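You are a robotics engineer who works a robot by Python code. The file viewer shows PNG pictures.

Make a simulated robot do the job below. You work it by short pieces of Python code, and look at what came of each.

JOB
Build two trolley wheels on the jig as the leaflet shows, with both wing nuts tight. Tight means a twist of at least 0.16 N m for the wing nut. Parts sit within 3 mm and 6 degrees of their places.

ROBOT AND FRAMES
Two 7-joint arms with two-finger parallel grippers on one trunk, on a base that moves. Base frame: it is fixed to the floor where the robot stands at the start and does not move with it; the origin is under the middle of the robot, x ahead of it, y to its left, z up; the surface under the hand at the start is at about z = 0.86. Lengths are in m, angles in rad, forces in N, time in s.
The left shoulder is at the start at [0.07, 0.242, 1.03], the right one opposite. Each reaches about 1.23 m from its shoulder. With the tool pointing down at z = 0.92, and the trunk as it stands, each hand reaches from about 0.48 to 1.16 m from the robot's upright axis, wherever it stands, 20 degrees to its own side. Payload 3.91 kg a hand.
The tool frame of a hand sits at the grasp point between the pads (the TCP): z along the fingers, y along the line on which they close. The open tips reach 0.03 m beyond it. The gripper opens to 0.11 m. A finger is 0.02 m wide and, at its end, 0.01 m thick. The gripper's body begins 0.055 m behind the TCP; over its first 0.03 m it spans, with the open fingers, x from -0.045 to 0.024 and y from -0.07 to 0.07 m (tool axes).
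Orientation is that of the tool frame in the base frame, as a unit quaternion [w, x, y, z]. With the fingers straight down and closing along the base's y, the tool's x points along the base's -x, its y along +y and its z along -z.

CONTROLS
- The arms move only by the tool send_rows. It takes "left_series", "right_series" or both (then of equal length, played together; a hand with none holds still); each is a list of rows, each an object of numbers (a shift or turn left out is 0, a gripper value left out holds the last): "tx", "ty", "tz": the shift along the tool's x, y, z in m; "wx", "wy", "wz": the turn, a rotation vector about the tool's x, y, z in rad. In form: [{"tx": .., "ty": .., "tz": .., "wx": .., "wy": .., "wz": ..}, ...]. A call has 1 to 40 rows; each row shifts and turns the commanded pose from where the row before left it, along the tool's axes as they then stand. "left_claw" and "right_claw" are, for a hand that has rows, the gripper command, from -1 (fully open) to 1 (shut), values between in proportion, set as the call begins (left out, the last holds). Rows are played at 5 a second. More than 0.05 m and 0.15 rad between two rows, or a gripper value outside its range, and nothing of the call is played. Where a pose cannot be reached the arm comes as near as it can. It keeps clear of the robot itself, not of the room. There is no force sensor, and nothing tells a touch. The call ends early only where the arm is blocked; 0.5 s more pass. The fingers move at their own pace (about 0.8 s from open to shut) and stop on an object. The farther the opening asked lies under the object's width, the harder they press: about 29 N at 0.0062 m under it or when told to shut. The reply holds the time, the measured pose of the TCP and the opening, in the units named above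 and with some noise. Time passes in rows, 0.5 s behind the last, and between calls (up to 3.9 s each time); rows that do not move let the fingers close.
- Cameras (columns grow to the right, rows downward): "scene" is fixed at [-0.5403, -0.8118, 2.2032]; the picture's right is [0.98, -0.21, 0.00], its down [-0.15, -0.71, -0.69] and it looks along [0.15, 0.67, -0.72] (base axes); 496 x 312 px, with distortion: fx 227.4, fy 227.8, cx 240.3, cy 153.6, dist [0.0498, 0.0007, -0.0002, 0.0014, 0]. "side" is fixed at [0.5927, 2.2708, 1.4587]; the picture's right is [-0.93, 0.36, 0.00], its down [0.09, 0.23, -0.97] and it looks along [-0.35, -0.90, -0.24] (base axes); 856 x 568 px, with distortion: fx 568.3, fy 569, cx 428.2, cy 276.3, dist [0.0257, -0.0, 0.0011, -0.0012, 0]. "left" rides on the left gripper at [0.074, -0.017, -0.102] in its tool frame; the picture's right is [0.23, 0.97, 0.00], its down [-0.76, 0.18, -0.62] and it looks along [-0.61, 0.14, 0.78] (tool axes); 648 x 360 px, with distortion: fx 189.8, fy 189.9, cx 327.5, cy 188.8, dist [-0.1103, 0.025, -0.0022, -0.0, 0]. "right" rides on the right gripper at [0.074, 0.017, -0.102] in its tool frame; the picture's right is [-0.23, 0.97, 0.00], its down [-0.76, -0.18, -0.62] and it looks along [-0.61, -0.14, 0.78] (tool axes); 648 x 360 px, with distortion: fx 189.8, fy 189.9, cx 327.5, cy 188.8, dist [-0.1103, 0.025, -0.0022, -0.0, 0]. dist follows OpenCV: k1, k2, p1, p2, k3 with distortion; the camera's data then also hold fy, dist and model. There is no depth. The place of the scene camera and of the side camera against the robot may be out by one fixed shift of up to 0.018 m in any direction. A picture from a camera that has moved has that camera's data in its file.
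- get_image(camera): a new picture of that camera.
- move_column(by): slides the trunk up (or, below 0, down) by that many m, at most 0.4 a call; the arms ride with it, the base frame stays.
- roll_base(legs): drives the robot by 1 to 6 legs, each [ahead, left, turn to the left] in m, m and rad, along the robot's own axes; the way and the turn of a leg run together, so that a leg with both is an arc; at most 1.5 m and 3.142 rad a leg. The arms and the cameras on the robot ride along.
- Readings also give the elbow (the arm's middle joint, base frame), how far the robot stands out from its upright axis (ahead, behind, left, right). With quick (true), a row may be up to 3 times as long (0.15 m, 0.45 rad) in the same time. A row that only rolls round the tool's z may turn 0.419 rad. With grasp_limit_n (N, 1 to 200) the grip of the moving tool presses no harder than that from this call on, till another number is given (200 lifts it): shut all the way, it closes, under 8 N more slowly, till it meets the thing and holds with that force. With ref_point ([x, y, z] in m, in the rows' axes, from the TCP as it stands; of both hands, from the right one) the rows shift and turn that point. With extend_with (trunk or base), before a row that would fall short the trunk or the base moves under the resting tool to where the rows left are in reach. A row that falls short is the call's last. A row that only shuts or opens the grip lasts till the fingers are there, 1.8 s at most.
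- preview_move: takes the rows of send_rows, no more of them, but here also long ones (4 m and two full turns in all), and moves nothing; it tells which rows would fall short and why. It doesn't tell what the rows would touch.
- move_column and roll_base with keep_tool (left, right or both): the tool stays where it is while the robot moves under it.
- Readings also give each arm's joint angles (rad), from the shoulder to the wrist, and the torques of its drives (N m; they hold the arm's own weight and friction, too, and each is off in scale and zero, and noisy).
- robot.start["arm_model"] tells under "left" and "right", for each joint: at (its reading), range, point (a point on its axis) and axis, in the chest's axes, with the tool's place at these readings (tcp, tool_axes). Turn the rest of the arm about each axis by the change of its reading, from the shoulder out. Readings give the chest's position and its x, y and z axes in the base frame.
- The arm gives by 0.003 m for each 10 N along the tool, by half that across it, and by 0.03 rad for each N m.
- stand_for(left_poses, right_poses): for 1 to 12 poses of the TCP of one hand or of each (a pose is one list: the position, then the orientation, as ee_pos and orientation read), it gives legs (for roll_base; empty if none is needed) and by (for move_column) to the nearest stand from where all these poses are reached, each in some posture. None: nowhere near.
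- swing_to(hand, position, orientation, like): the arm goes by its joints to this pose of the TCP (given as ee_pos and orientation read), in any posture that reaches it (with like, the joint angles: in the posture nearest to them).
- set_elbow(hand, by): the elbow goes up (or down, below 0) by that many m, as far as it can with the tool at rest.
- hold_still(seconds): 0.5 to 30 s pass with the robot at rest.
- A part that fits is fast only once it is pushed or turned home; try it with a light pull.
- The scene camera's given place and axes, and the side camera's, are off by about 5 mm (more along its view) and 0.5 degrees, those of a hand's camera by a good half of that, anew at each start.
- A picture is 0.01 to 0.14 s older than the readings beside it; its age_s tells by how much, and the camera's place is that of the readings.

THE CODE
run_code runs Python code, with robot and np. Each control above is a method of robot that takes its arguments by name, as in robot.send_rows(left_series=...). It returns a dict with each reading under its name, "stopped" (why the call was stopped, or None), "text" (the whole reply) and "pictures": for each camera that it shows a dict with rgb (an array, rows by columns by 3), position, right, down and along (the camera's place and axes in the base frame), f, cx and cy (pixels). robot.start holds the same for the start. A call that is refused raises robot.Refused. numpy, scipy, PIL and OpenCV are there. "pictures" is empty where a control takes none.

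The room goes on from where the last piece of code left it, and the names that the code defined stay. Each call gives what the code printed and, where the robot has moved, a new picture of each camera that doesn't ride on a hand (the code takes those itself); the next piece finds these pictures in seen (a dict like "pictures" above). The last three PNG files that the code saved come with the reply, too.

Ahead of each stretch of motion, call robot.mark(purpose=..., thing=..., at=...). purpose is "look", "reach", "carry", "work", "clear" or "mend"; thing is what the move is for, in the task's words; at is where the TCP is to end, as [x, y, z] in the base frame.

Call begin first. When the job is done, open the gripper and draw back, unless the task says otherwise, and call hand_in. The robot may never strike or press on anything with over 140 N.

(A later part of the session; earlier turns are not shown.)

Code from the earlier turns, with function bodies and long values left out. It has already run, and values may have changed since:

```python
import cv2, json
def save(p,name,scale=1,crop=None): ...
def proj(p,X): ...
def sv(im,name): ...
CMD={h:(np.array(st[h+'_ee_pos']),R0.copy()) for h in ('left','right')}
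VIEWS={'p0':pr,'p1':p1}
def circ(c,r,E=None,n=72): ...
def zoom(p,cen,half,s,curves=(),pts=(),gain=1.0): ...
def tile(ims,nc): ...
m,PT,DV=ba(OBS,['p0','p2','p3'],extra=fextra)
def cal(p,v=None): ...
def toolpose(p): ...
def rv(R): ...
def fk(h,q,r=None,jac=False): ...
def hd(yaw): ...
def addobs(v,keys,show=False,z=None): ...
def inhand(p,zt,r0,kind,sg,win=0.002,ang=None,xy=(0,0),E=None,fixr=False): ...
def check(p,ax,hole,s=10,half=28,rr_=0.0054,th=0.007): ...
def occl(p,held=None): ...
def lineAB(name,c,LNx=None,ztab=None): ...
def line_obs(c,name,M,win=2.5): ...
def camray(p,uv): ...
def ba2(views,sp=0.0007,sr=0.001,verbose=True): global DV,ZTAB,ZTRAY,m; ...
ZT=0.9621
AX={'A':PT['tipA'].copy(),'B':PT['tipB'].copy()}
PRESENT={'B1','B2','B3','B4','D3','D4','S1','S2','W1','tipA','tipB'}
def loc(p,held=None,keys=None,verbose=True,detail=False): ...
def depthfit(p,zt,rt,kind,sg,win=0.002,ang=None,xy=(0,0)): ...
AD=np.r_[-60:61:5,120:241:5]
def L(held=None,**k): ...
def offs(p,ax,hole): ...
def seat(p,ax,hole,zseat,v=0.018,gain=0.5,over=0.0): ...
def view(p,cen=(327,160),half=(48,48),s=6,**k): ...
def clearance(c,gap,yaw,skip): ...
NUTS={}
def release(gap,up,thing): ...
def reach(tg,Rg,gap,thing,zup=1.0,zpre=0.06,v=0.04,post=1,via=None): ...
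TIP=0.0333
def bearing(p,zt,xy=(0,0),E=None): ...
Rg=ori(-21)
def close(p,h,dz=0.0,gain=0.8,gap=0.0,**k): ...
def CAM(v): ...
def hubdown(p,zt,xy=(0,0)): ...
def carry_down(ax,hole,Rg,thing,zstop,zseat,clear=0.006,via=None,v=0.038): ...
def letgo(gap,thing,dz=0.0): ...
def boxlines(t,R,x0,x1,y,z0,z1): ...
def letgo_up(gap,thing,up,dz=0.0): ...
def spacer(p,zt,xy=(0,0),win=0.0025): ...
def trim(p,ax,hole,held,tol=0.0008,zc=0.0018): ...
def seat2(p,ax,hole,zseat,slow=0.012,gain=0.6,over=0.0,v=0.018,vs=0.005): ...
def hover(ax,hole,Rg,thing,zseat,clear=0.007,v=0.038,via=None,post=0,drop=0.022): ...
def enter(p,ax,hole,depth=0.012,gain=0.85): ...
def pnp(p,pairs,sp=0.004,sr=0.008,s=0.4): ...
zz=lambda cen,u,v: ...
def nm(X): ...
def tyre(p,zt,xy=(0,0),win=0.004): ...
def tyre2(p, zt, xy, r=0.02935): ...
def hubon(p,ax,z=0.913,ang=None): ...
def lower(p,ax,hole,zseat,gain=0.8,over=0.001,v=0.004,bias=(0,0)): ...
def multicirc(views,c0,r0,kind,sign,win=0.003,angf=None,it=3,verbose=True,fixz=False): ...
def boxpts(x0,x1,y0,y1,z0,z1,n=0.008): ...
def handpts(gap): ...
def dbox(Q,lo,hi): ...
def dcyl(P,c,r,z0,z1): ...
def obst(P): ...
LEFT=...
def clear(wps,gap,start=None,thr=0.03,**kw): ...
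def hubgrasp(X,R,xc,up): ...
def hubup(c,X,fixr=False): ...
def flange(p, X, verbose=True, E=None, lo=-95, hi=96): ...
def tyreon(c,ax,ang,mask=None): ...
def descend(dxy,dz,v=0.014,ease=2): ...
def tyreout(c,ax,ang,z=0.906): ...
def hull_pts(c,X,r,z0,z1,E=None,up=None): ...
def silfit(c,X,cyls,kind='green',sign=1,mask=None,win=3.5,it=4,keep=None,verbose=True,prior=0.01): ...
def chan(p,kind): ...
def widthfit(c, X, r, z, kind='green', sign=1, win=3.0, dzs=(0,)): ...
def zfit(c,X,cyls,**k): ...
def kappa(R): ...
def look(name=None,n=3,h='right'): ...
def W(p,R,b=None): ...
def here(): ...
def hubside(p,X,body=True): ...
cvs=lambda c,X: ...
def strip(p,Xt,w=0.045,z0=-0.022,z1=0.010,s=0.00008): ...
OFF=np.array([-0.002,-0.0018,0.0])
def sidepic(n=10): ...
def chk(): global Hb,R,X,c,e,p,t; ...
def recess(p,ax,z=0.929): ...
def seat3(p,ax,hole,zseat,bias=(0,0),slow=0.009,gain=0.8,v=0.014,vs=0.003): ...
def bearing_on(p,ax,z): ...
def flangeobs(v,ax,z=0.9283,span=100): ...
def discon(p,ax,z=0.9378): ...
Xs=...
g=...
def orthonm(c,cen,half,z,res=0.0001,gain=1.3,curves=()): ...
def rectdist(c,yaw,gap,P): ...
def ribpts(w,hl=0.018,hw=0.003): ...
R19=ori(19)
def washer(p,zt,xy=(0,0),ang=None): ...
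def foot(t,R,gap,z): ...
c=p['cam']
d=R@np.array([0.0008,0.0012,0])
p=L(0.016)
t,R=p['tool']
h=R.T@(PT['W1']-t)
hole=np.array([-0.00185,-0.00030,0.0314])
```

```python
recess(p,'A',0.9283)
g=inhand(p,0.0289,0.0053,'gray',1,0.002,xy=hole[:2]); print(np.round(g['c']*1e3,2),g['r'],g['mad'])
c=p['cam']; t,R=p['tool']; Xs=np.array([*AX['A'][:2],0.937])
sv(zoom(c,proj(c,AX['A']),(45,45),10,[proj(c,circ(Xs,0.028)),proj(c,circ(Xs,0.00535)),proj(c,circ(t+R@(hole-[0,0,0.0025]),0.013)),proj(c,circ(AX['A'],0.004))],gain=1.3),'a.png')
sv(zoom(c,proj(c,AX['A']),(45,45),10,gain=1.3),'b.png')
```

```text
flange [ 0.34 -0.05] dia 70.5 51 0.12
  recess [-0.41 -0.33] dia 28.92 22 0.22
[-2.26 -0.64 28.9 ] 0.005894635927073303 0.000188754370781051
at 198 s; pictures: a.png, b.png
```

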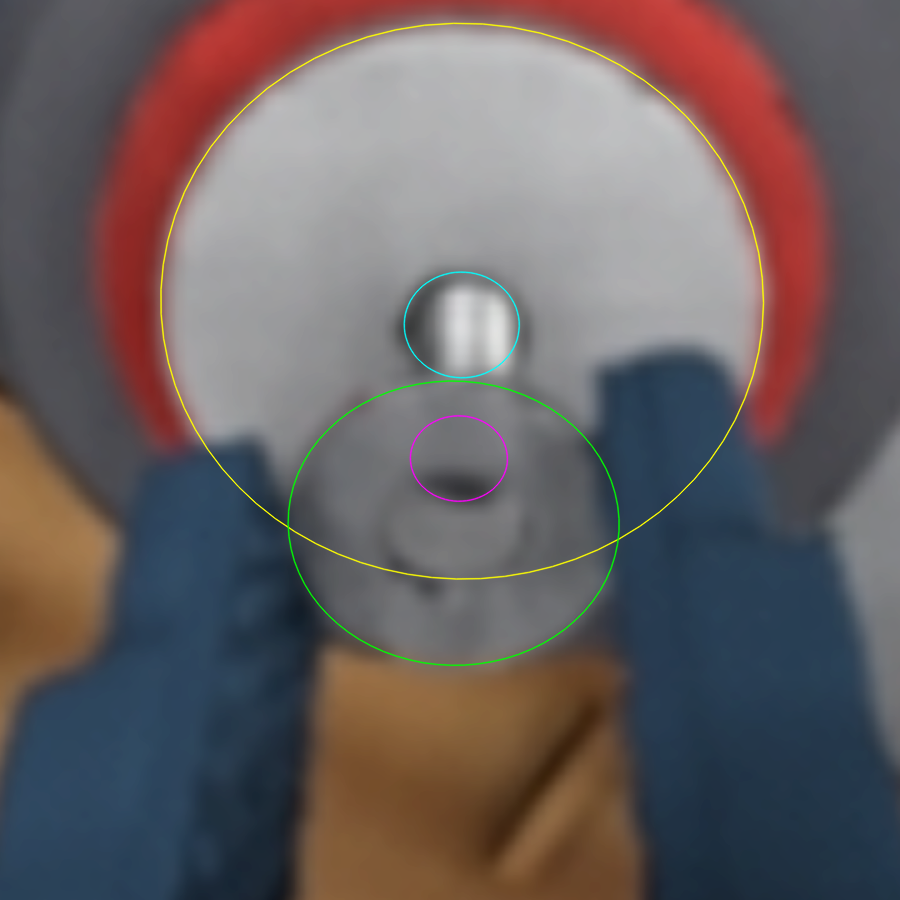

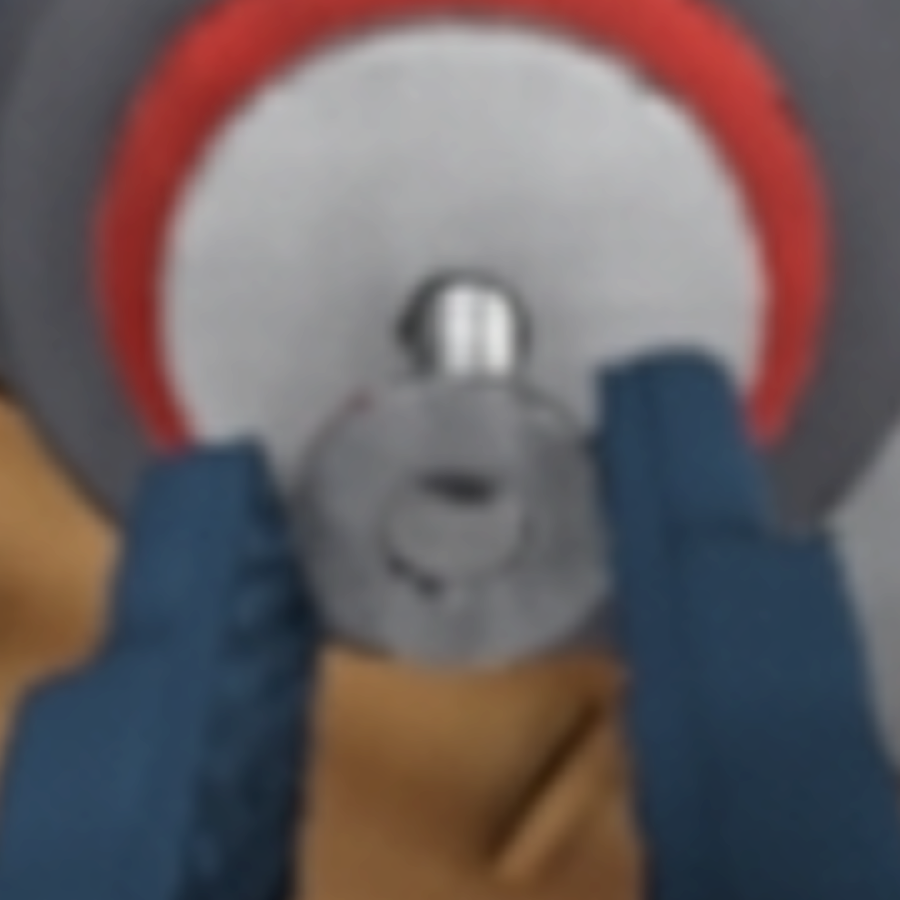

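```python
hole=np.array([-0.0020,-0.00030,0.0314])
r=enter(p,'A',hole,depth=0.007,gain=0.75)
p=L(0.016); e=offs(p,'A',hole)
def wview(p,ax,hole):
    c=p['cam']; t,R=p['tool']; Xs=np.array([*AX[ax][:2],0.937]); cen=proj(c,t+R@hole)
    return tile([zoom(c,cen,(30,40),10,[proj(c,circ(Xs,0.028)),proj(c,circ(Xs,0.00535)),proj(c,circ(t+R@(hole-[0,0,0.0025]),0.013)),proj(c,circ(AX[ax],0.004))],gain=1.3),zoom(c,cen,(30,40),10,gain=1.3)],2)
sv(wview(p,'A',hole),'a.png')
```

```text
hole - axle mm [ 1.02 -0.19  7.31]
right t 199.0 pos [0.5971 0.1124 0.9847] err mm [-1.  -1.4 -1. ] rot deg [ 0.04 -0.23  0.  ] gap 0.0248 q [1.927, 0.344, -1.644, 1.96, -1.253, 1.489, -1.881] tq [41.13, -0.03, 16.53, -3.33, 0.33, 0.33, 0.14]
p100 tool [0.5969 0.1119 0.9858] -cmd [-1.19 -1.91  0.15] [-0.13 -0.11  0.02]
 loc ['tipB'] ['jN', 'tN', 'jL', 'jF', 'tF', 'tR'] dv [-0.   0.2 -1.3  0.2 -0.1  0.2] rms 0.57 tool [0.5962 0.1118 0.987 ] -cmd [-1.87 -2.02  1.29]
 hole - axle mm [-0.25  0.11 -6.52]
at 199 s; pictures: scene, side, a.png
```

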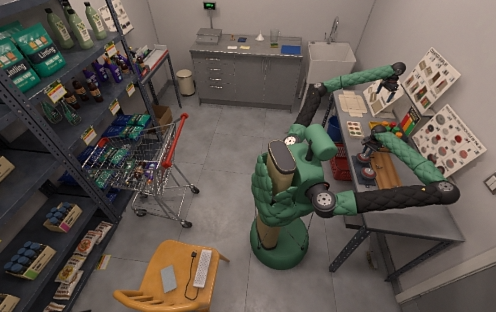

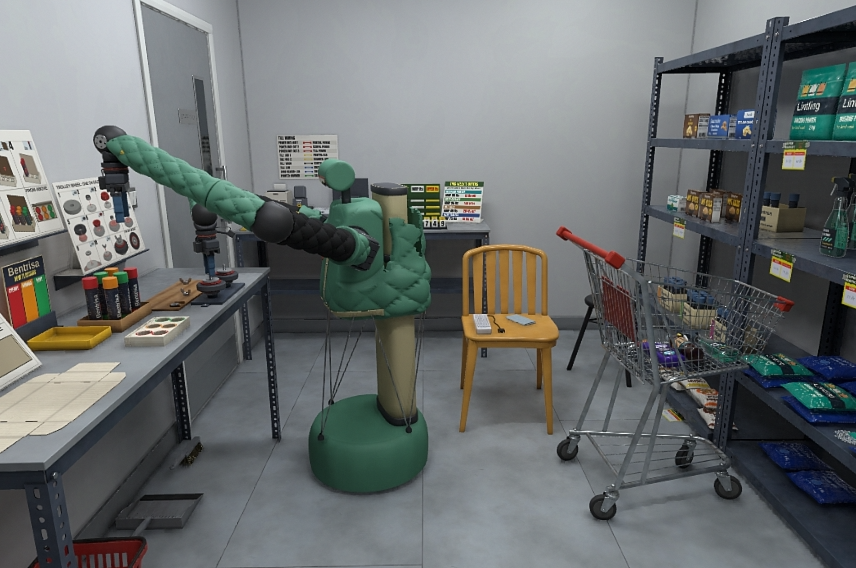

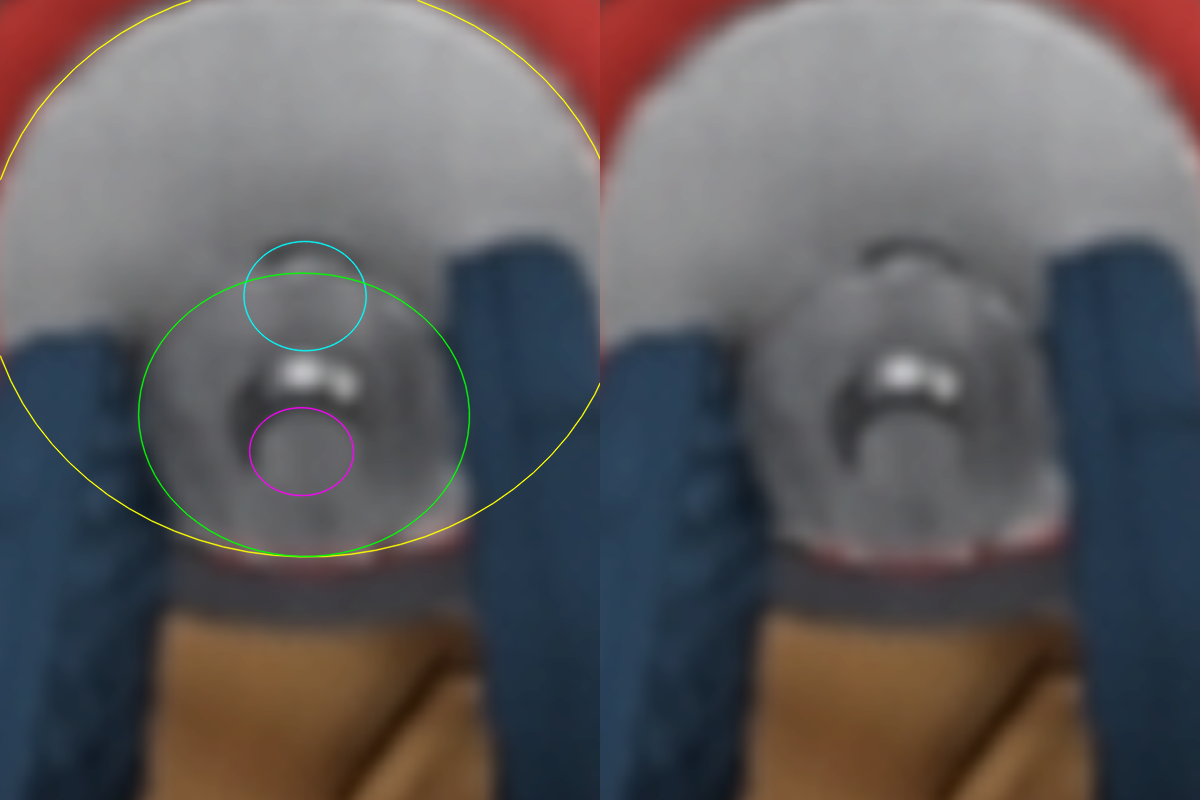

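```python
r=seat3(p,'A',hole,0.9402,slow=0.004,gain=0.3)
p=L(0.016); e=offs(p,'A',hole); print('bottom',ZT+e[2])
a_=wview(p,'A',hole)
r=letgo(0.038,'washer',dz=0.0003)
p=L(); c=p['cam']
Xs=np.array([*AX['A'][:2],0.9397])
b_=tile([zoom(c,proj(c,Xs),(30,40),10,[proj(c,circ(Xs,0.013)),proj(c,circ(AX['A'],0.004))],gain=1.3),zoom(c,proj(c,Xs),(30,40),10,gain=1.3)],2)
sv(a_,'a.png'); sv(b_,'b.png')
```

```text
hole - axle mm [-0.25  0.11 -6.52]
right t 200.0 pos [0.5967 0.113  0.9695] err mm [-1.5 -0.8 -0.8] rot deg [-0.09 -0.13  0.  ] gap 0.0248 q [1.92, 0.339, -1.665, 1.967, -1.267, 1.47, -1.876] tq [41.67, -0.88, 17.65, -4.09, 0.41, -0.08, 0.0]
p101 tool [0.5953 0.1144 0.9703] -cmd [-2.83  0.63  0.02] [-0.24  0.04 -0.06]
 loc [] ['jN', 'tN', 'jL', 'tF', 'tR'] dv [-1.6  0.6  0.1 -0.3 -0.5 -0.1] rms 0.55 tool [0.5961 0.1129 0.9706] -cmd [-2.07 -0.91  0.34]
 hole - axle mm [ -0.43   1.11 -22.85]
bottom 0.9392457655309897
right t 200.8 pos [0.5965 0.1133 0.9693] err mm [-1.7 -0.5 -1.3] rot deg [-0.23 -0.04 -0.11] gap 0.0381 q [1.92, 0.339, -1.665, 1.965, -1.267, 1.471, -1.876] tq [40.87, -0.74, 17.55, -4.22, 0.15, -0.19, 0.13]
p102 tool [0.5951 0.1147 0.9701] -cmd [-3.06  0.86 -0.49] [-0.29  0.12 -0.05]
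 loc ['tipA', 'tipB'] ['jN', 'tN', 'jL', 'jF', 'tF', 'tR'] dv [-1.9  0.9 -0.  -0.4 -0.2  0.5] rms 0.87 tool [0.596  0.1129 0.9707] -cmd [-2.16 -0.95  0.09]
at 201 s; pictures: scene, side, a.png, b.png
```

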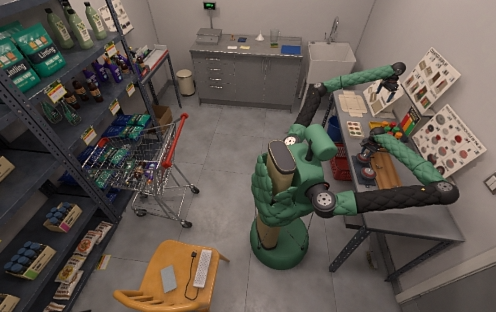

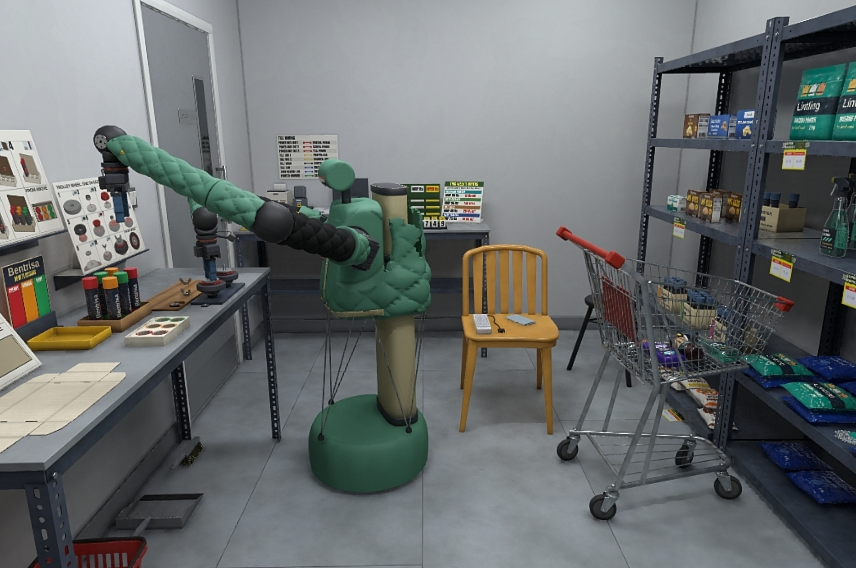

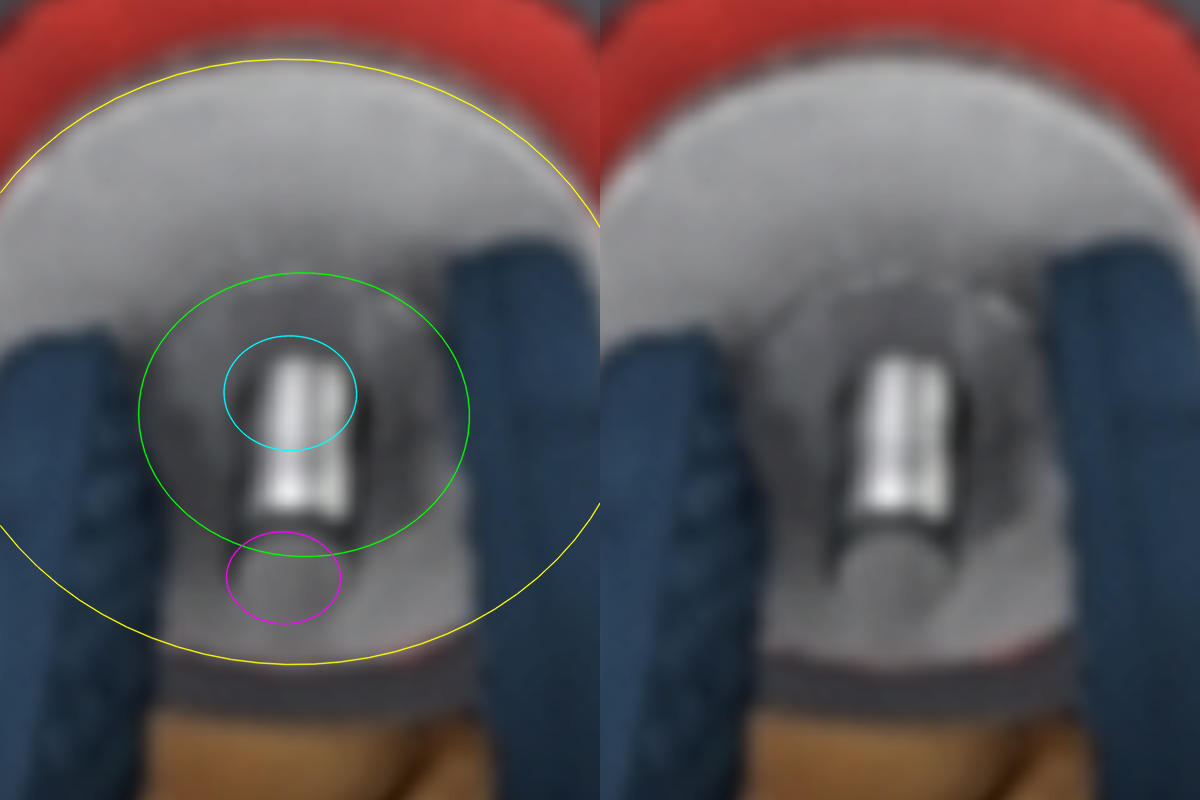

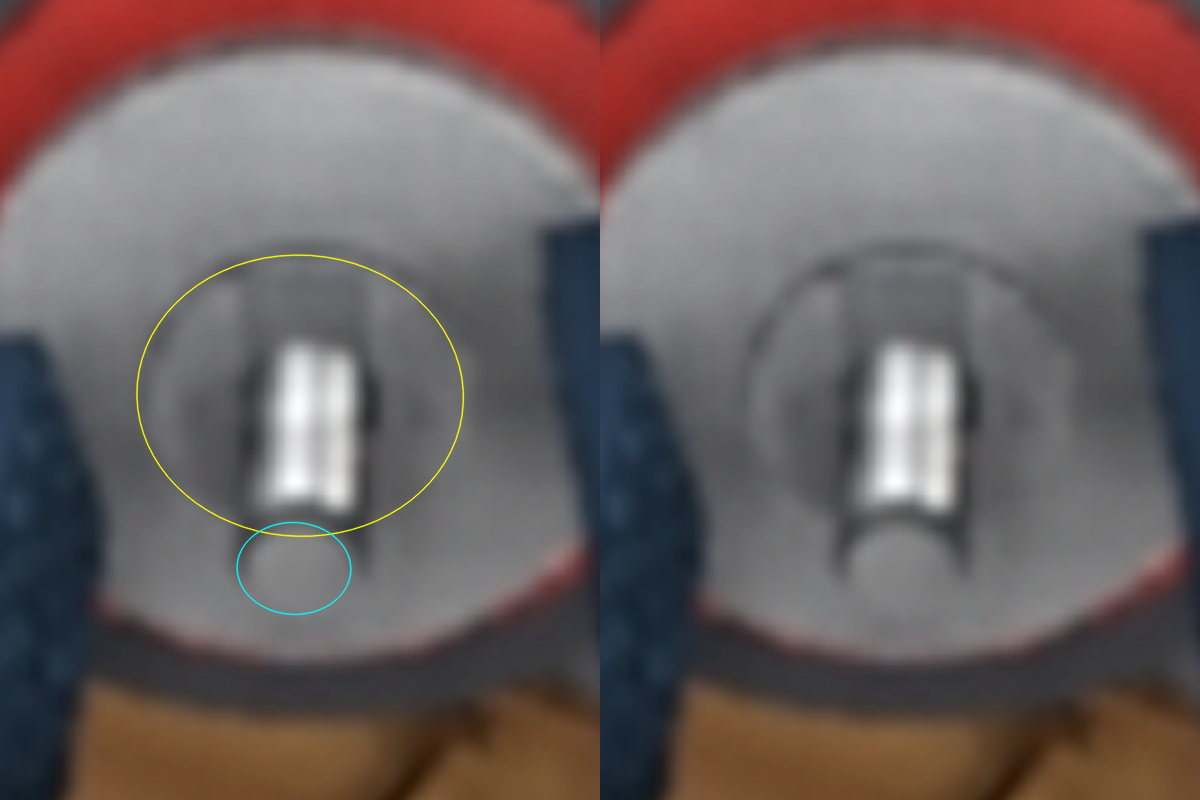

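```python
OFF[:]=[-0.0023,-0.0015,-0.0008]
tg=np.array([*PT['W2'][:2],0.8762-0.0047+TIP])-Rg@np.array([-0.0012,-0.0003,0])
p0=here(); R1=CMD['right'][1]
via=[W((p0[0],p0[1],1.018),R1,0.022),W(tg+[0,0,0.08],Rg,0.04),W(tg,Rg)]
clear(via,0.040,thr=0.04)
```

```text
{'axleA': (14.0, 'fingers', 0.0), 'tyreA': (11.5, 'fingers', 0.0), 'cans': (37.9, 'plug', 2.5), 'W2': (6.0, 'fingers', 2.95), 'tray': (6.0, 'fingers', 3.0), 'table': (11.8, 'fingers', 3.0), 'jig': (27.0, 'fingers', 3.0)}
at 201 s; pictures: none, as the robot has not moved
```

```python
r=reach(tg,Rg,0.040,'washer',via=via,v=0.03)
p=L(); t,R=p['tool']
h=R.T@(PT['W2']-t); print('W2 in tool',np.round(h*1e3,2))
hw=washer(p,h[2],h[:2])
sv(view(p,cen=(330,160),half=(60,45),s=8,gain=1.4),'a.png'); save(p,'b.png',2)
```

```text
right t 203.8 pos [0.7193 0.1768 0.9049] err mm [-2.3 -0.6 -0.7] rot deg [-0.2   0.15  0.13] gap 0.0394 q [1.873, 0.185, -1.796, 1.639, -1.288, 1.386, -1.382] tq [47.15, 0.53, 17.97, -4.34, -0.04, -0.18, 0.1]
p103 tool [0.7187 0.1763 0.9069] -cmd [-2.86 -1.09  1.33] [-0.02  0.17  0.05]
 loc [] ['tN', 'jL', 'jF', 'tF', 'tR'] dv [ 0.1 -0.5  0.8  0.3  0.5 -0.1] rms 0.84 tool [0.7188 0.1764 0.9059] -cmd [-2.75 -1.    0.34]
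W2 in tool [-1.87 -0.58 29.74]
 washer rim [-3.04  0.36 29.74] 26.44 0.08 hole [-2.81  0.55 29.74] 10.5 0.17
at 204 s; pictures: scene, side, a.png, b.png
```

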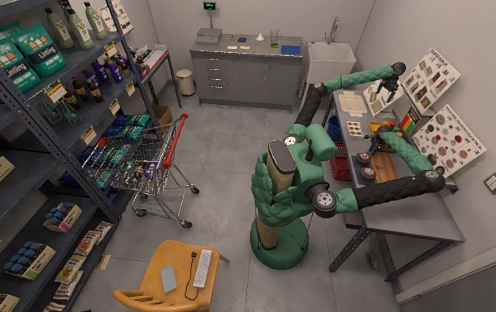

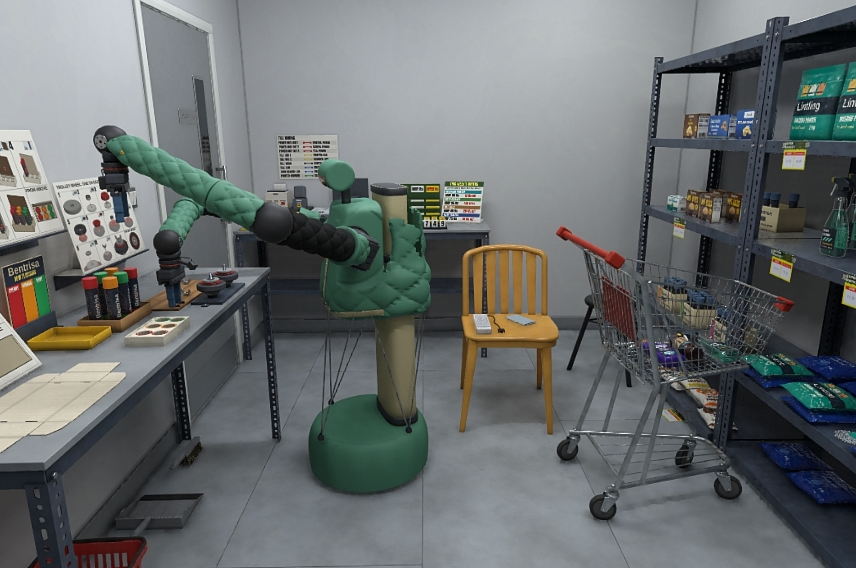

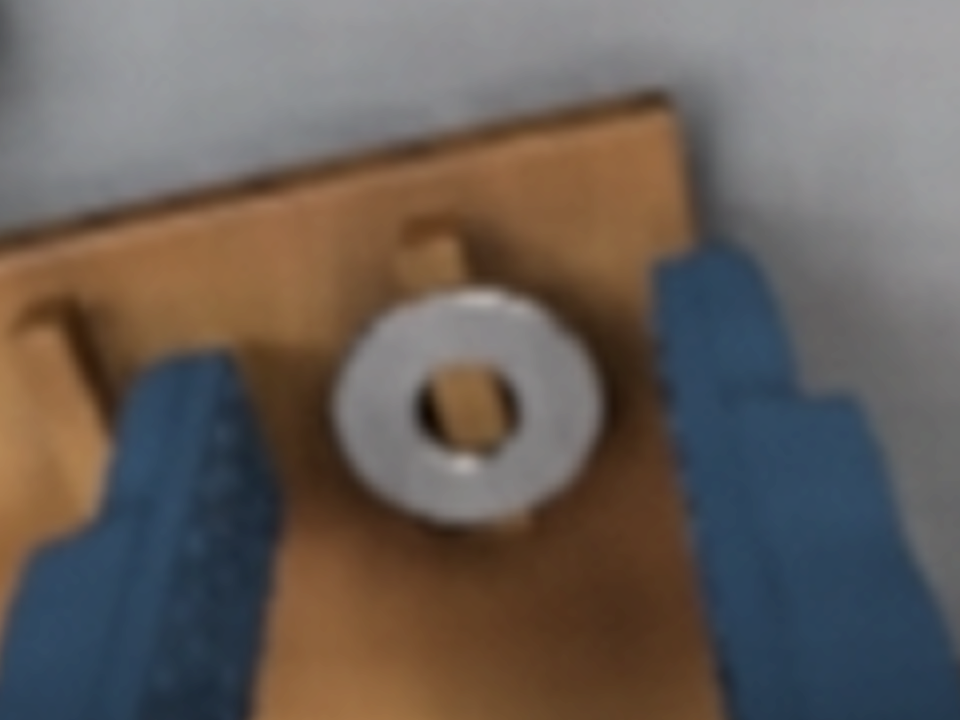

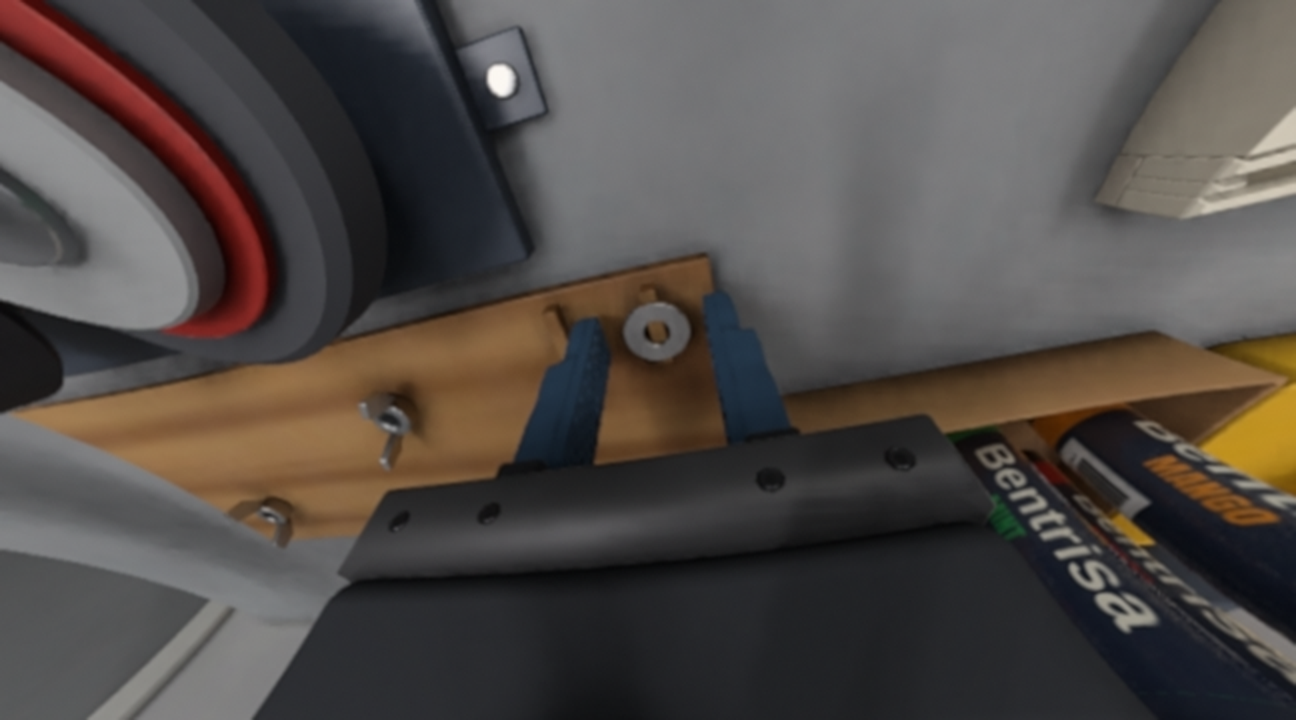

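```python
r=close(p,np.array([-0.0009,0.0008,0]),dz=-0.0006,N=1,ease=0)
p=L(0.016); t,R=p['tool']
h=R.T@(PT['W2']-t); print('W2 in tool',np.round(h*1e3,2))
hw=washer(p,0.0287,(-0.002,0),ang=AD)
sv(view(p,cen=(330,160),half=(60,45),s=8,gain=1.4),'a.png')
print('p98 at same depth'); washer(VIEWS['p98'],0.0287,(-0.002,0),ang=AD)
```

```text
right t 204.5 pos [0.7197 0.1767 0.9045] err mm [-2.8 -1.  -0.5] rot deg [-0.3   0.29  0.13] gap 0.0249 q [1.873, 0.183, -1.798, 1.637, -1.288, 1.388, -1.384] tq [47.9, 1.28, 17.72, -4.45, -0.02, -0.14, 0.13]
p104 tool [0.7198 0.176  0.9052] -cmd [-2.72 -1.79  0.22] [-0.05  0.2   0.04]
 loc [] ['tN', 'jL', 'jF', 'tF', 'tR'] dv [ 0.2 -0.6  0.1  0.1  0.3 -0.4] rms 0.84 tool [0.7196 0.1764 0.9048] -cmd [-2.94 -1.37 -0.18]
W2 in tool [-1.2  -0.78 28.62]
 washer rim [-2.28 -0.29 28.7 ] 26.42 0.1 hole [-2.05 -0.09 28.7 ] 10.16 0.16
p98 at same depth
 washer rim [-1.97 -0.18 28.7 ] 26.58 0.1 hole [-1.6  -0.43 28.7 ] 10.58 0.12
at 205 s; pictures: scene, side, a.png
```

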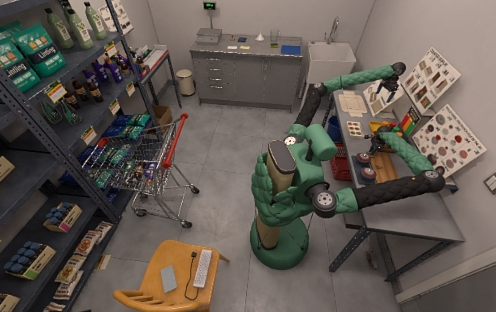

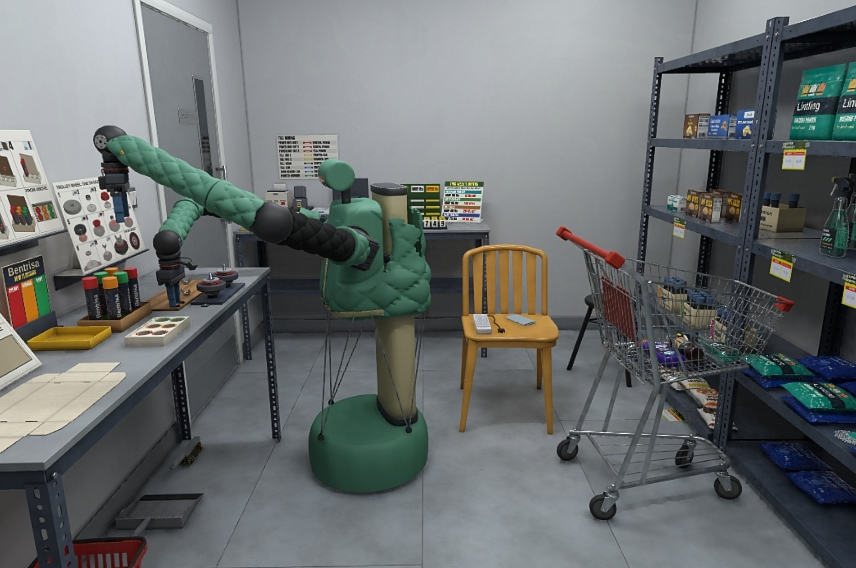

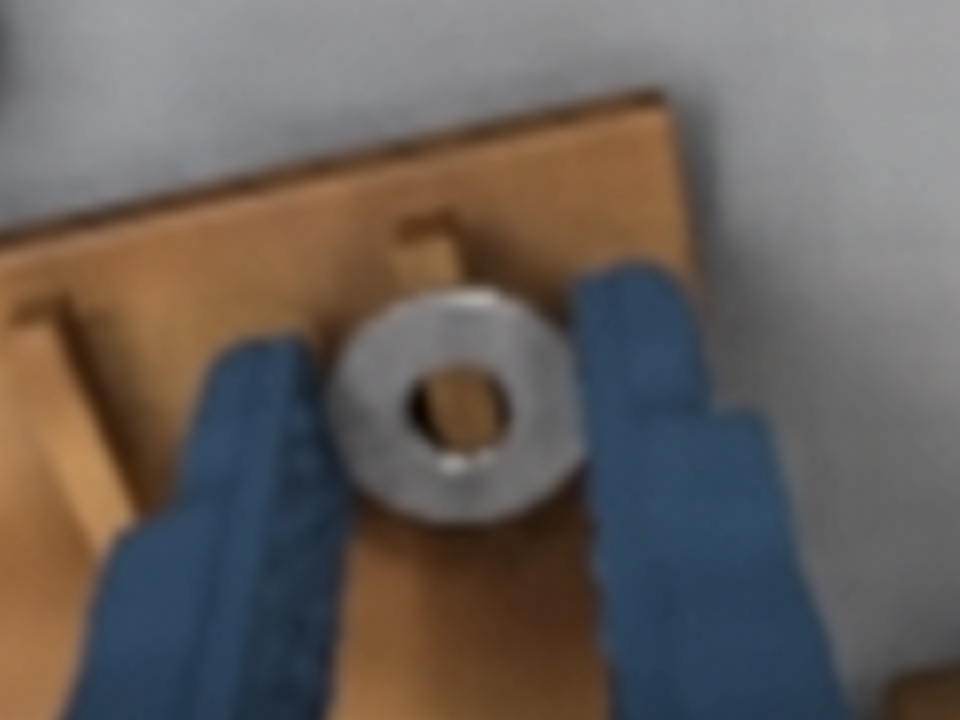

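```python
LEFT.pop('W2')
hole=np.array([-0.0022,-0.00028,0.0312])
OFF[:]=[-0.0014,-0.0014,0.0006]
p0=here(); tgB=AX['B']+[0,0,0.029]-Rg@hole
via=[W(p0+[0,0,0.025],Rg,0.01),W((p0[0],p0[1],tgB[2]),Rg,0.06)]
clear(via+[W(tgB,Rg)],0.025,thr=0.04)
r=hover('B',hole,Rg,'washer',0.9375,v=0.036,via=via)
p=L(0.016); e=offs(p,'B',hole); recess(p,'B',0.9283)
sv(wview(p,'B',hole),'a.png')
```

```text
{'cans': (36.1, 'plug', 0.75), 'tray': (6.8, 'fingers', 0.0), 'table': (12.6, 'fingers', 0.0), 'jig': (32.4, 'fingers', 0.0), 'axleA': (38.0, 'fingers', 2.55), 'axleB': (26.9, 'fingers', 2.9)}
right t 207.8 pos [ 0.5458 -0.0215  0.9984] err mm [-1.2 -1.1 -1.3] rot deg [-0.18  0.27  0.02] gap 0.0249 q [2.051, 0.602, -1.719, 2.196, -1.18, 1.45, -1.237] tq [35.82, -5.66, 16.02, -5.97, -0.03, -0.14, 0.12]
p105 tool [ 0.5458 -0.0216  0.9988] -cmd [-1.28 -1.22 -0.86] [-0.03  0.27  0.04]
 loc ['tipA'] ['jN', 'tN', 'jL', 'tL', 'jR'] dv [-0.1  0.5 -0.6 -0.2  0.1 -0.3] rms 0.3 tool [ 0.5457 -0.0217  0.9996] -cmd [-1.32 -1.32 -0.08]
 hole - axle mm [-0.05  0.06  6.32]
  flange [-0.59 -0.88] dia 70.4 51 0.06
  recess [-2.06  1.26] dia 26.45 13 0.28
at 208 s; pictures: scene, side, a.png
```

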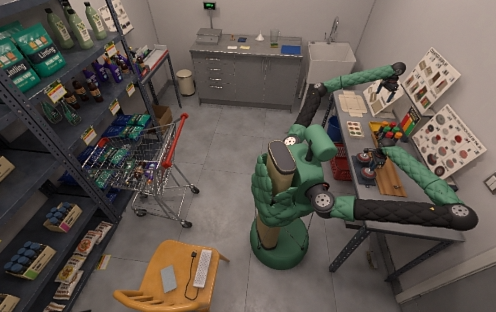

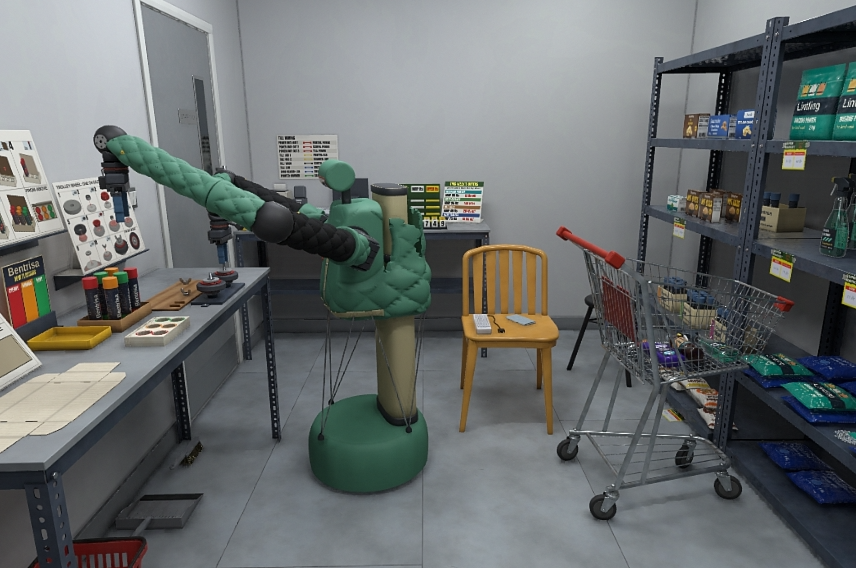

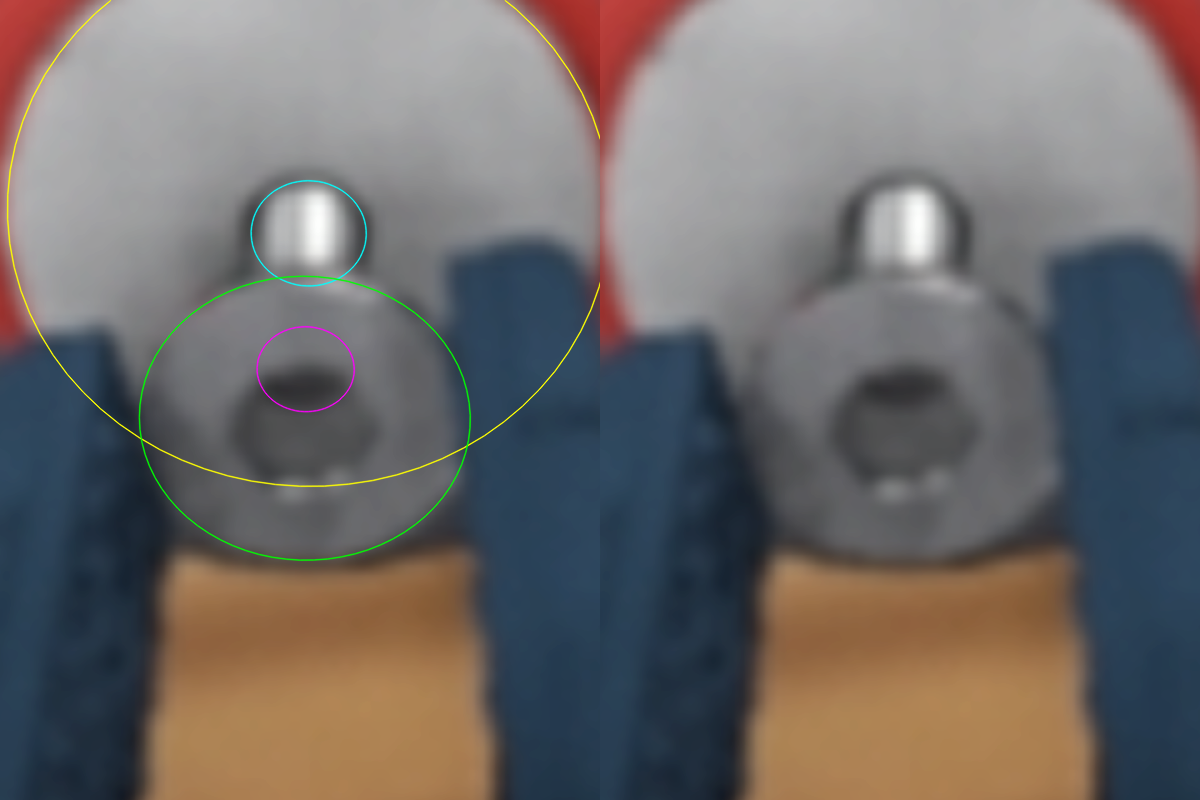

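```python
r=enter(p,'B',hole,depth=0.007,gain=0.0)
p=L(0.016); e=offs(p,'B',hole)
sv(wview(p,'B',hole),'a.png')
```

```text
hole - axle mm [-0.05  0.06  6.32]
right t 209.1 pos [ 0.5456 -0.0209  0.9848] err mm [-1.4 -0.5 -1.6] rot deg [-0.18  0.27  0.13] gap 0.0249 q [2.033, 0.602, -1.728, 2.206, -1.204, 1.44, -1.229] tq [36.72, -5.2, 15.82, -5.01, -0.02, -0.14, 0.12]
p106 tool [ 0.5451 -0.0199  0.9857] -cmd [-1.9   0.51 -0.7 ] [-0.06  0.26  0.12]
 loc ['tipA'] ['jN', 'tN', 'jL', 'tL', 'jR'] dv [-1.   1.   0.5  0.  -0.2 -0. ] rms 0.45 tool [ 0.5455 -0.0213  0.9859] -cmd [-1.53 -0.92 -0.45]
 hole - axle mm [-0.26  0.45 -7.37]
at 209 s; pictures: scene, side, a.png
```

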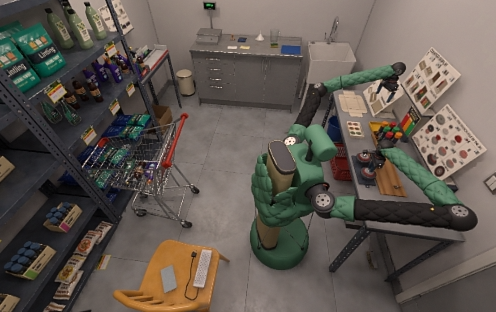

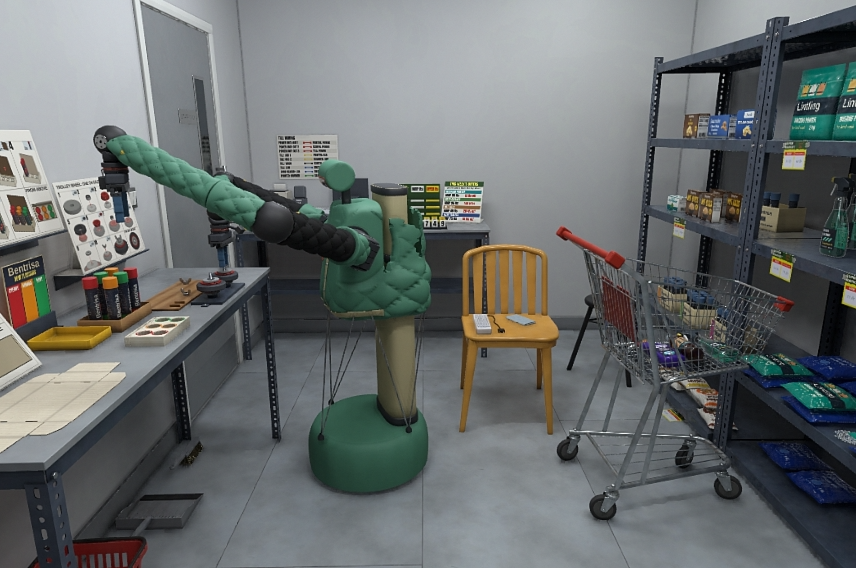

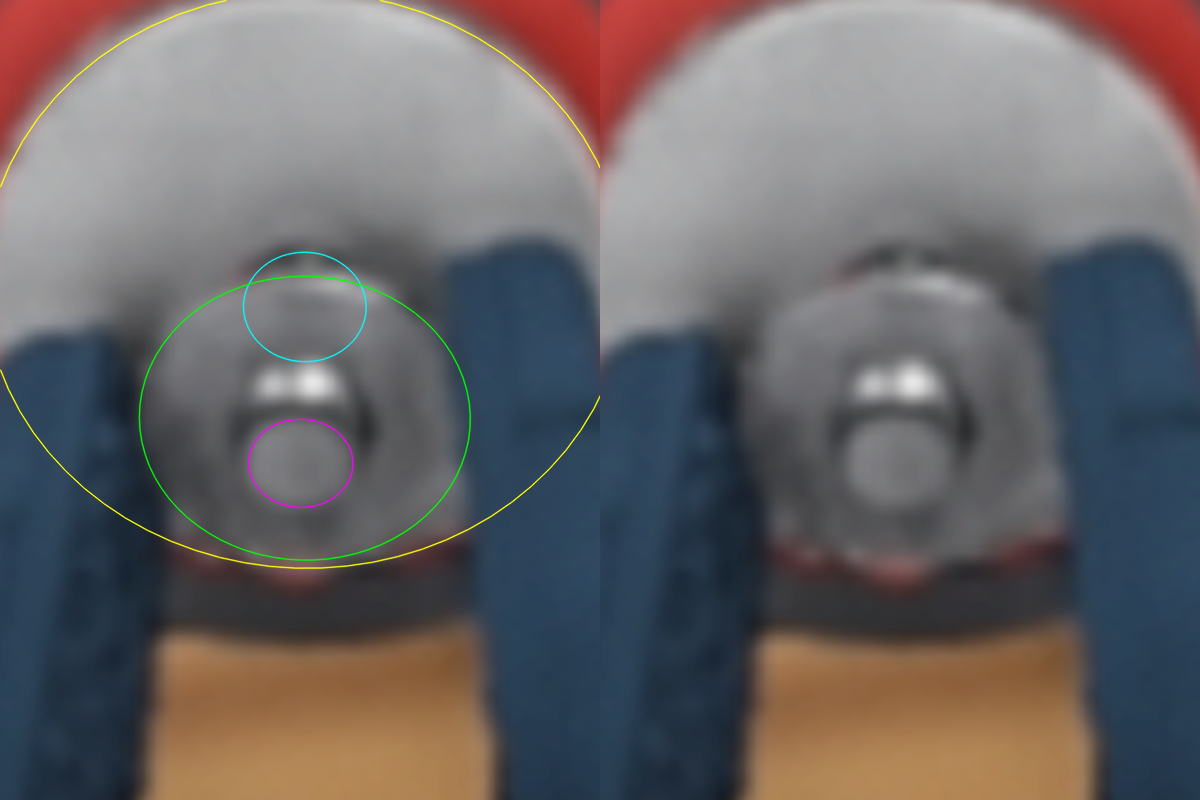

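```python
r=seat3(p,'B',hole,0.9402,slow=0.004,gain=0.3)
p=L(0.016); e=offs(p,'B',hole); print('bottom',ZT+e[2])
r=letgo(0.036,'washer',dz=0.0003)
p=L(); c=p['cam']
Xs=np.array([*AX['B'][:2],0.9397])
b_=tile([zoom(c,proj(c,Xs),(30,40),10,[proj(c,circ(Xs,0.013)),proj(c,circ(AX['B'],0.004))],gain=1.3),zoom(c,proj(c,Xs),(30,40),10,gain=1.3)],2)
sv(b_,'a.png')
print(NUTS)
ims=[]
for k,n in(('p84','N2'),('p85','N2'),('p96','N2'),('p103','N2'),('p92','N1'),('p71','N1'),('p78','N1'),('p72','N1')):
    c=VIEWS[k]['cam']; X=NUTS[n][0]; uv=proj(c,X); sc=np.linalg.norm(X-c['position'])
    hf=int(round(0.03/sc*200*1.25)); im=zoom(c,uv,(hf,hf),8,gain=1.3); ims.append(cv2.resize(im,(350,350),interpolation=cv2.INTER_AREA))
sv(tile(ims,4),'b.png')
```

```text
hole - axle mm [-0.26  0.45 -7.37]
right t 210.3 pos [ 0.545  -0.0211  0.9694] err mm [-2.1 -0.6 -2.4] rot deg [-0.3   0.29  0.13] gap 0.0249 q [2.016, 0.6, -1.738, 2.215, -1.229, 1.428, -1.218] tq [36.09, -5.51, 15.81, -5.11, 0.01, -0.07, 0.17]
p107 tool [ 0.5453 -0.021   0.9707] -cmd [-1.78 -0.43 -1.1 ] [-0.1   0.22  0.02]
 loc ['tipA'] ['jN', 'tN', 'jL', 'tL', 'jR'] dv [-0.9  0.2 -0.8 -0.1  0.1 -0.5] rms 0.31 tool [ 0.5446 -0.0215  0.9715] -cmd [-2.52 -0.98 -0.31]
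 hole - axle mm [ -1.15   0.23 -21.76]
bottom 0.9403376603867059
right t 211.1 pos [ 0.5461 -0.0193  0.9702] err mm [-1.   1.2 -1.9] rot deg [-0.3   0.29  0.27] gap 0.0359 q [2.018, 0.6, -1.738, 2.215, -1.227, 1.429, -1.218] tq [36.72, -4.82, 16.06, -5.24, 0.04, -0.09, 0.12]
p108 tool [ 0.545  -0.0212  0.9729] -cmd [-2.09 -0.64  0.8 ] [-0.16  0.35  0.19]
 loc ['tipA', 'tipB'] ['jN', 'tN', 'jL', 'tL', 'jR'] dv [-0.  -0.3  0.6  0.3 -0.3 -0.2] rms 0.32 tool [ 0.5451 -0.0212  0.9723] -cmd [-2.04 -0.74  0.16]
{'N1': (array([ 0.69263257, -0.14524055,  0.87515494]), array([ 0.92140249, -0.38860965])), 'N2': (array([0.68839033, 0.03489294, 0.8763958 ]), array([ 0.69225351, -0.7216544 ]))}
at 211 s; pictures: scene, side, a.png, b.png
```

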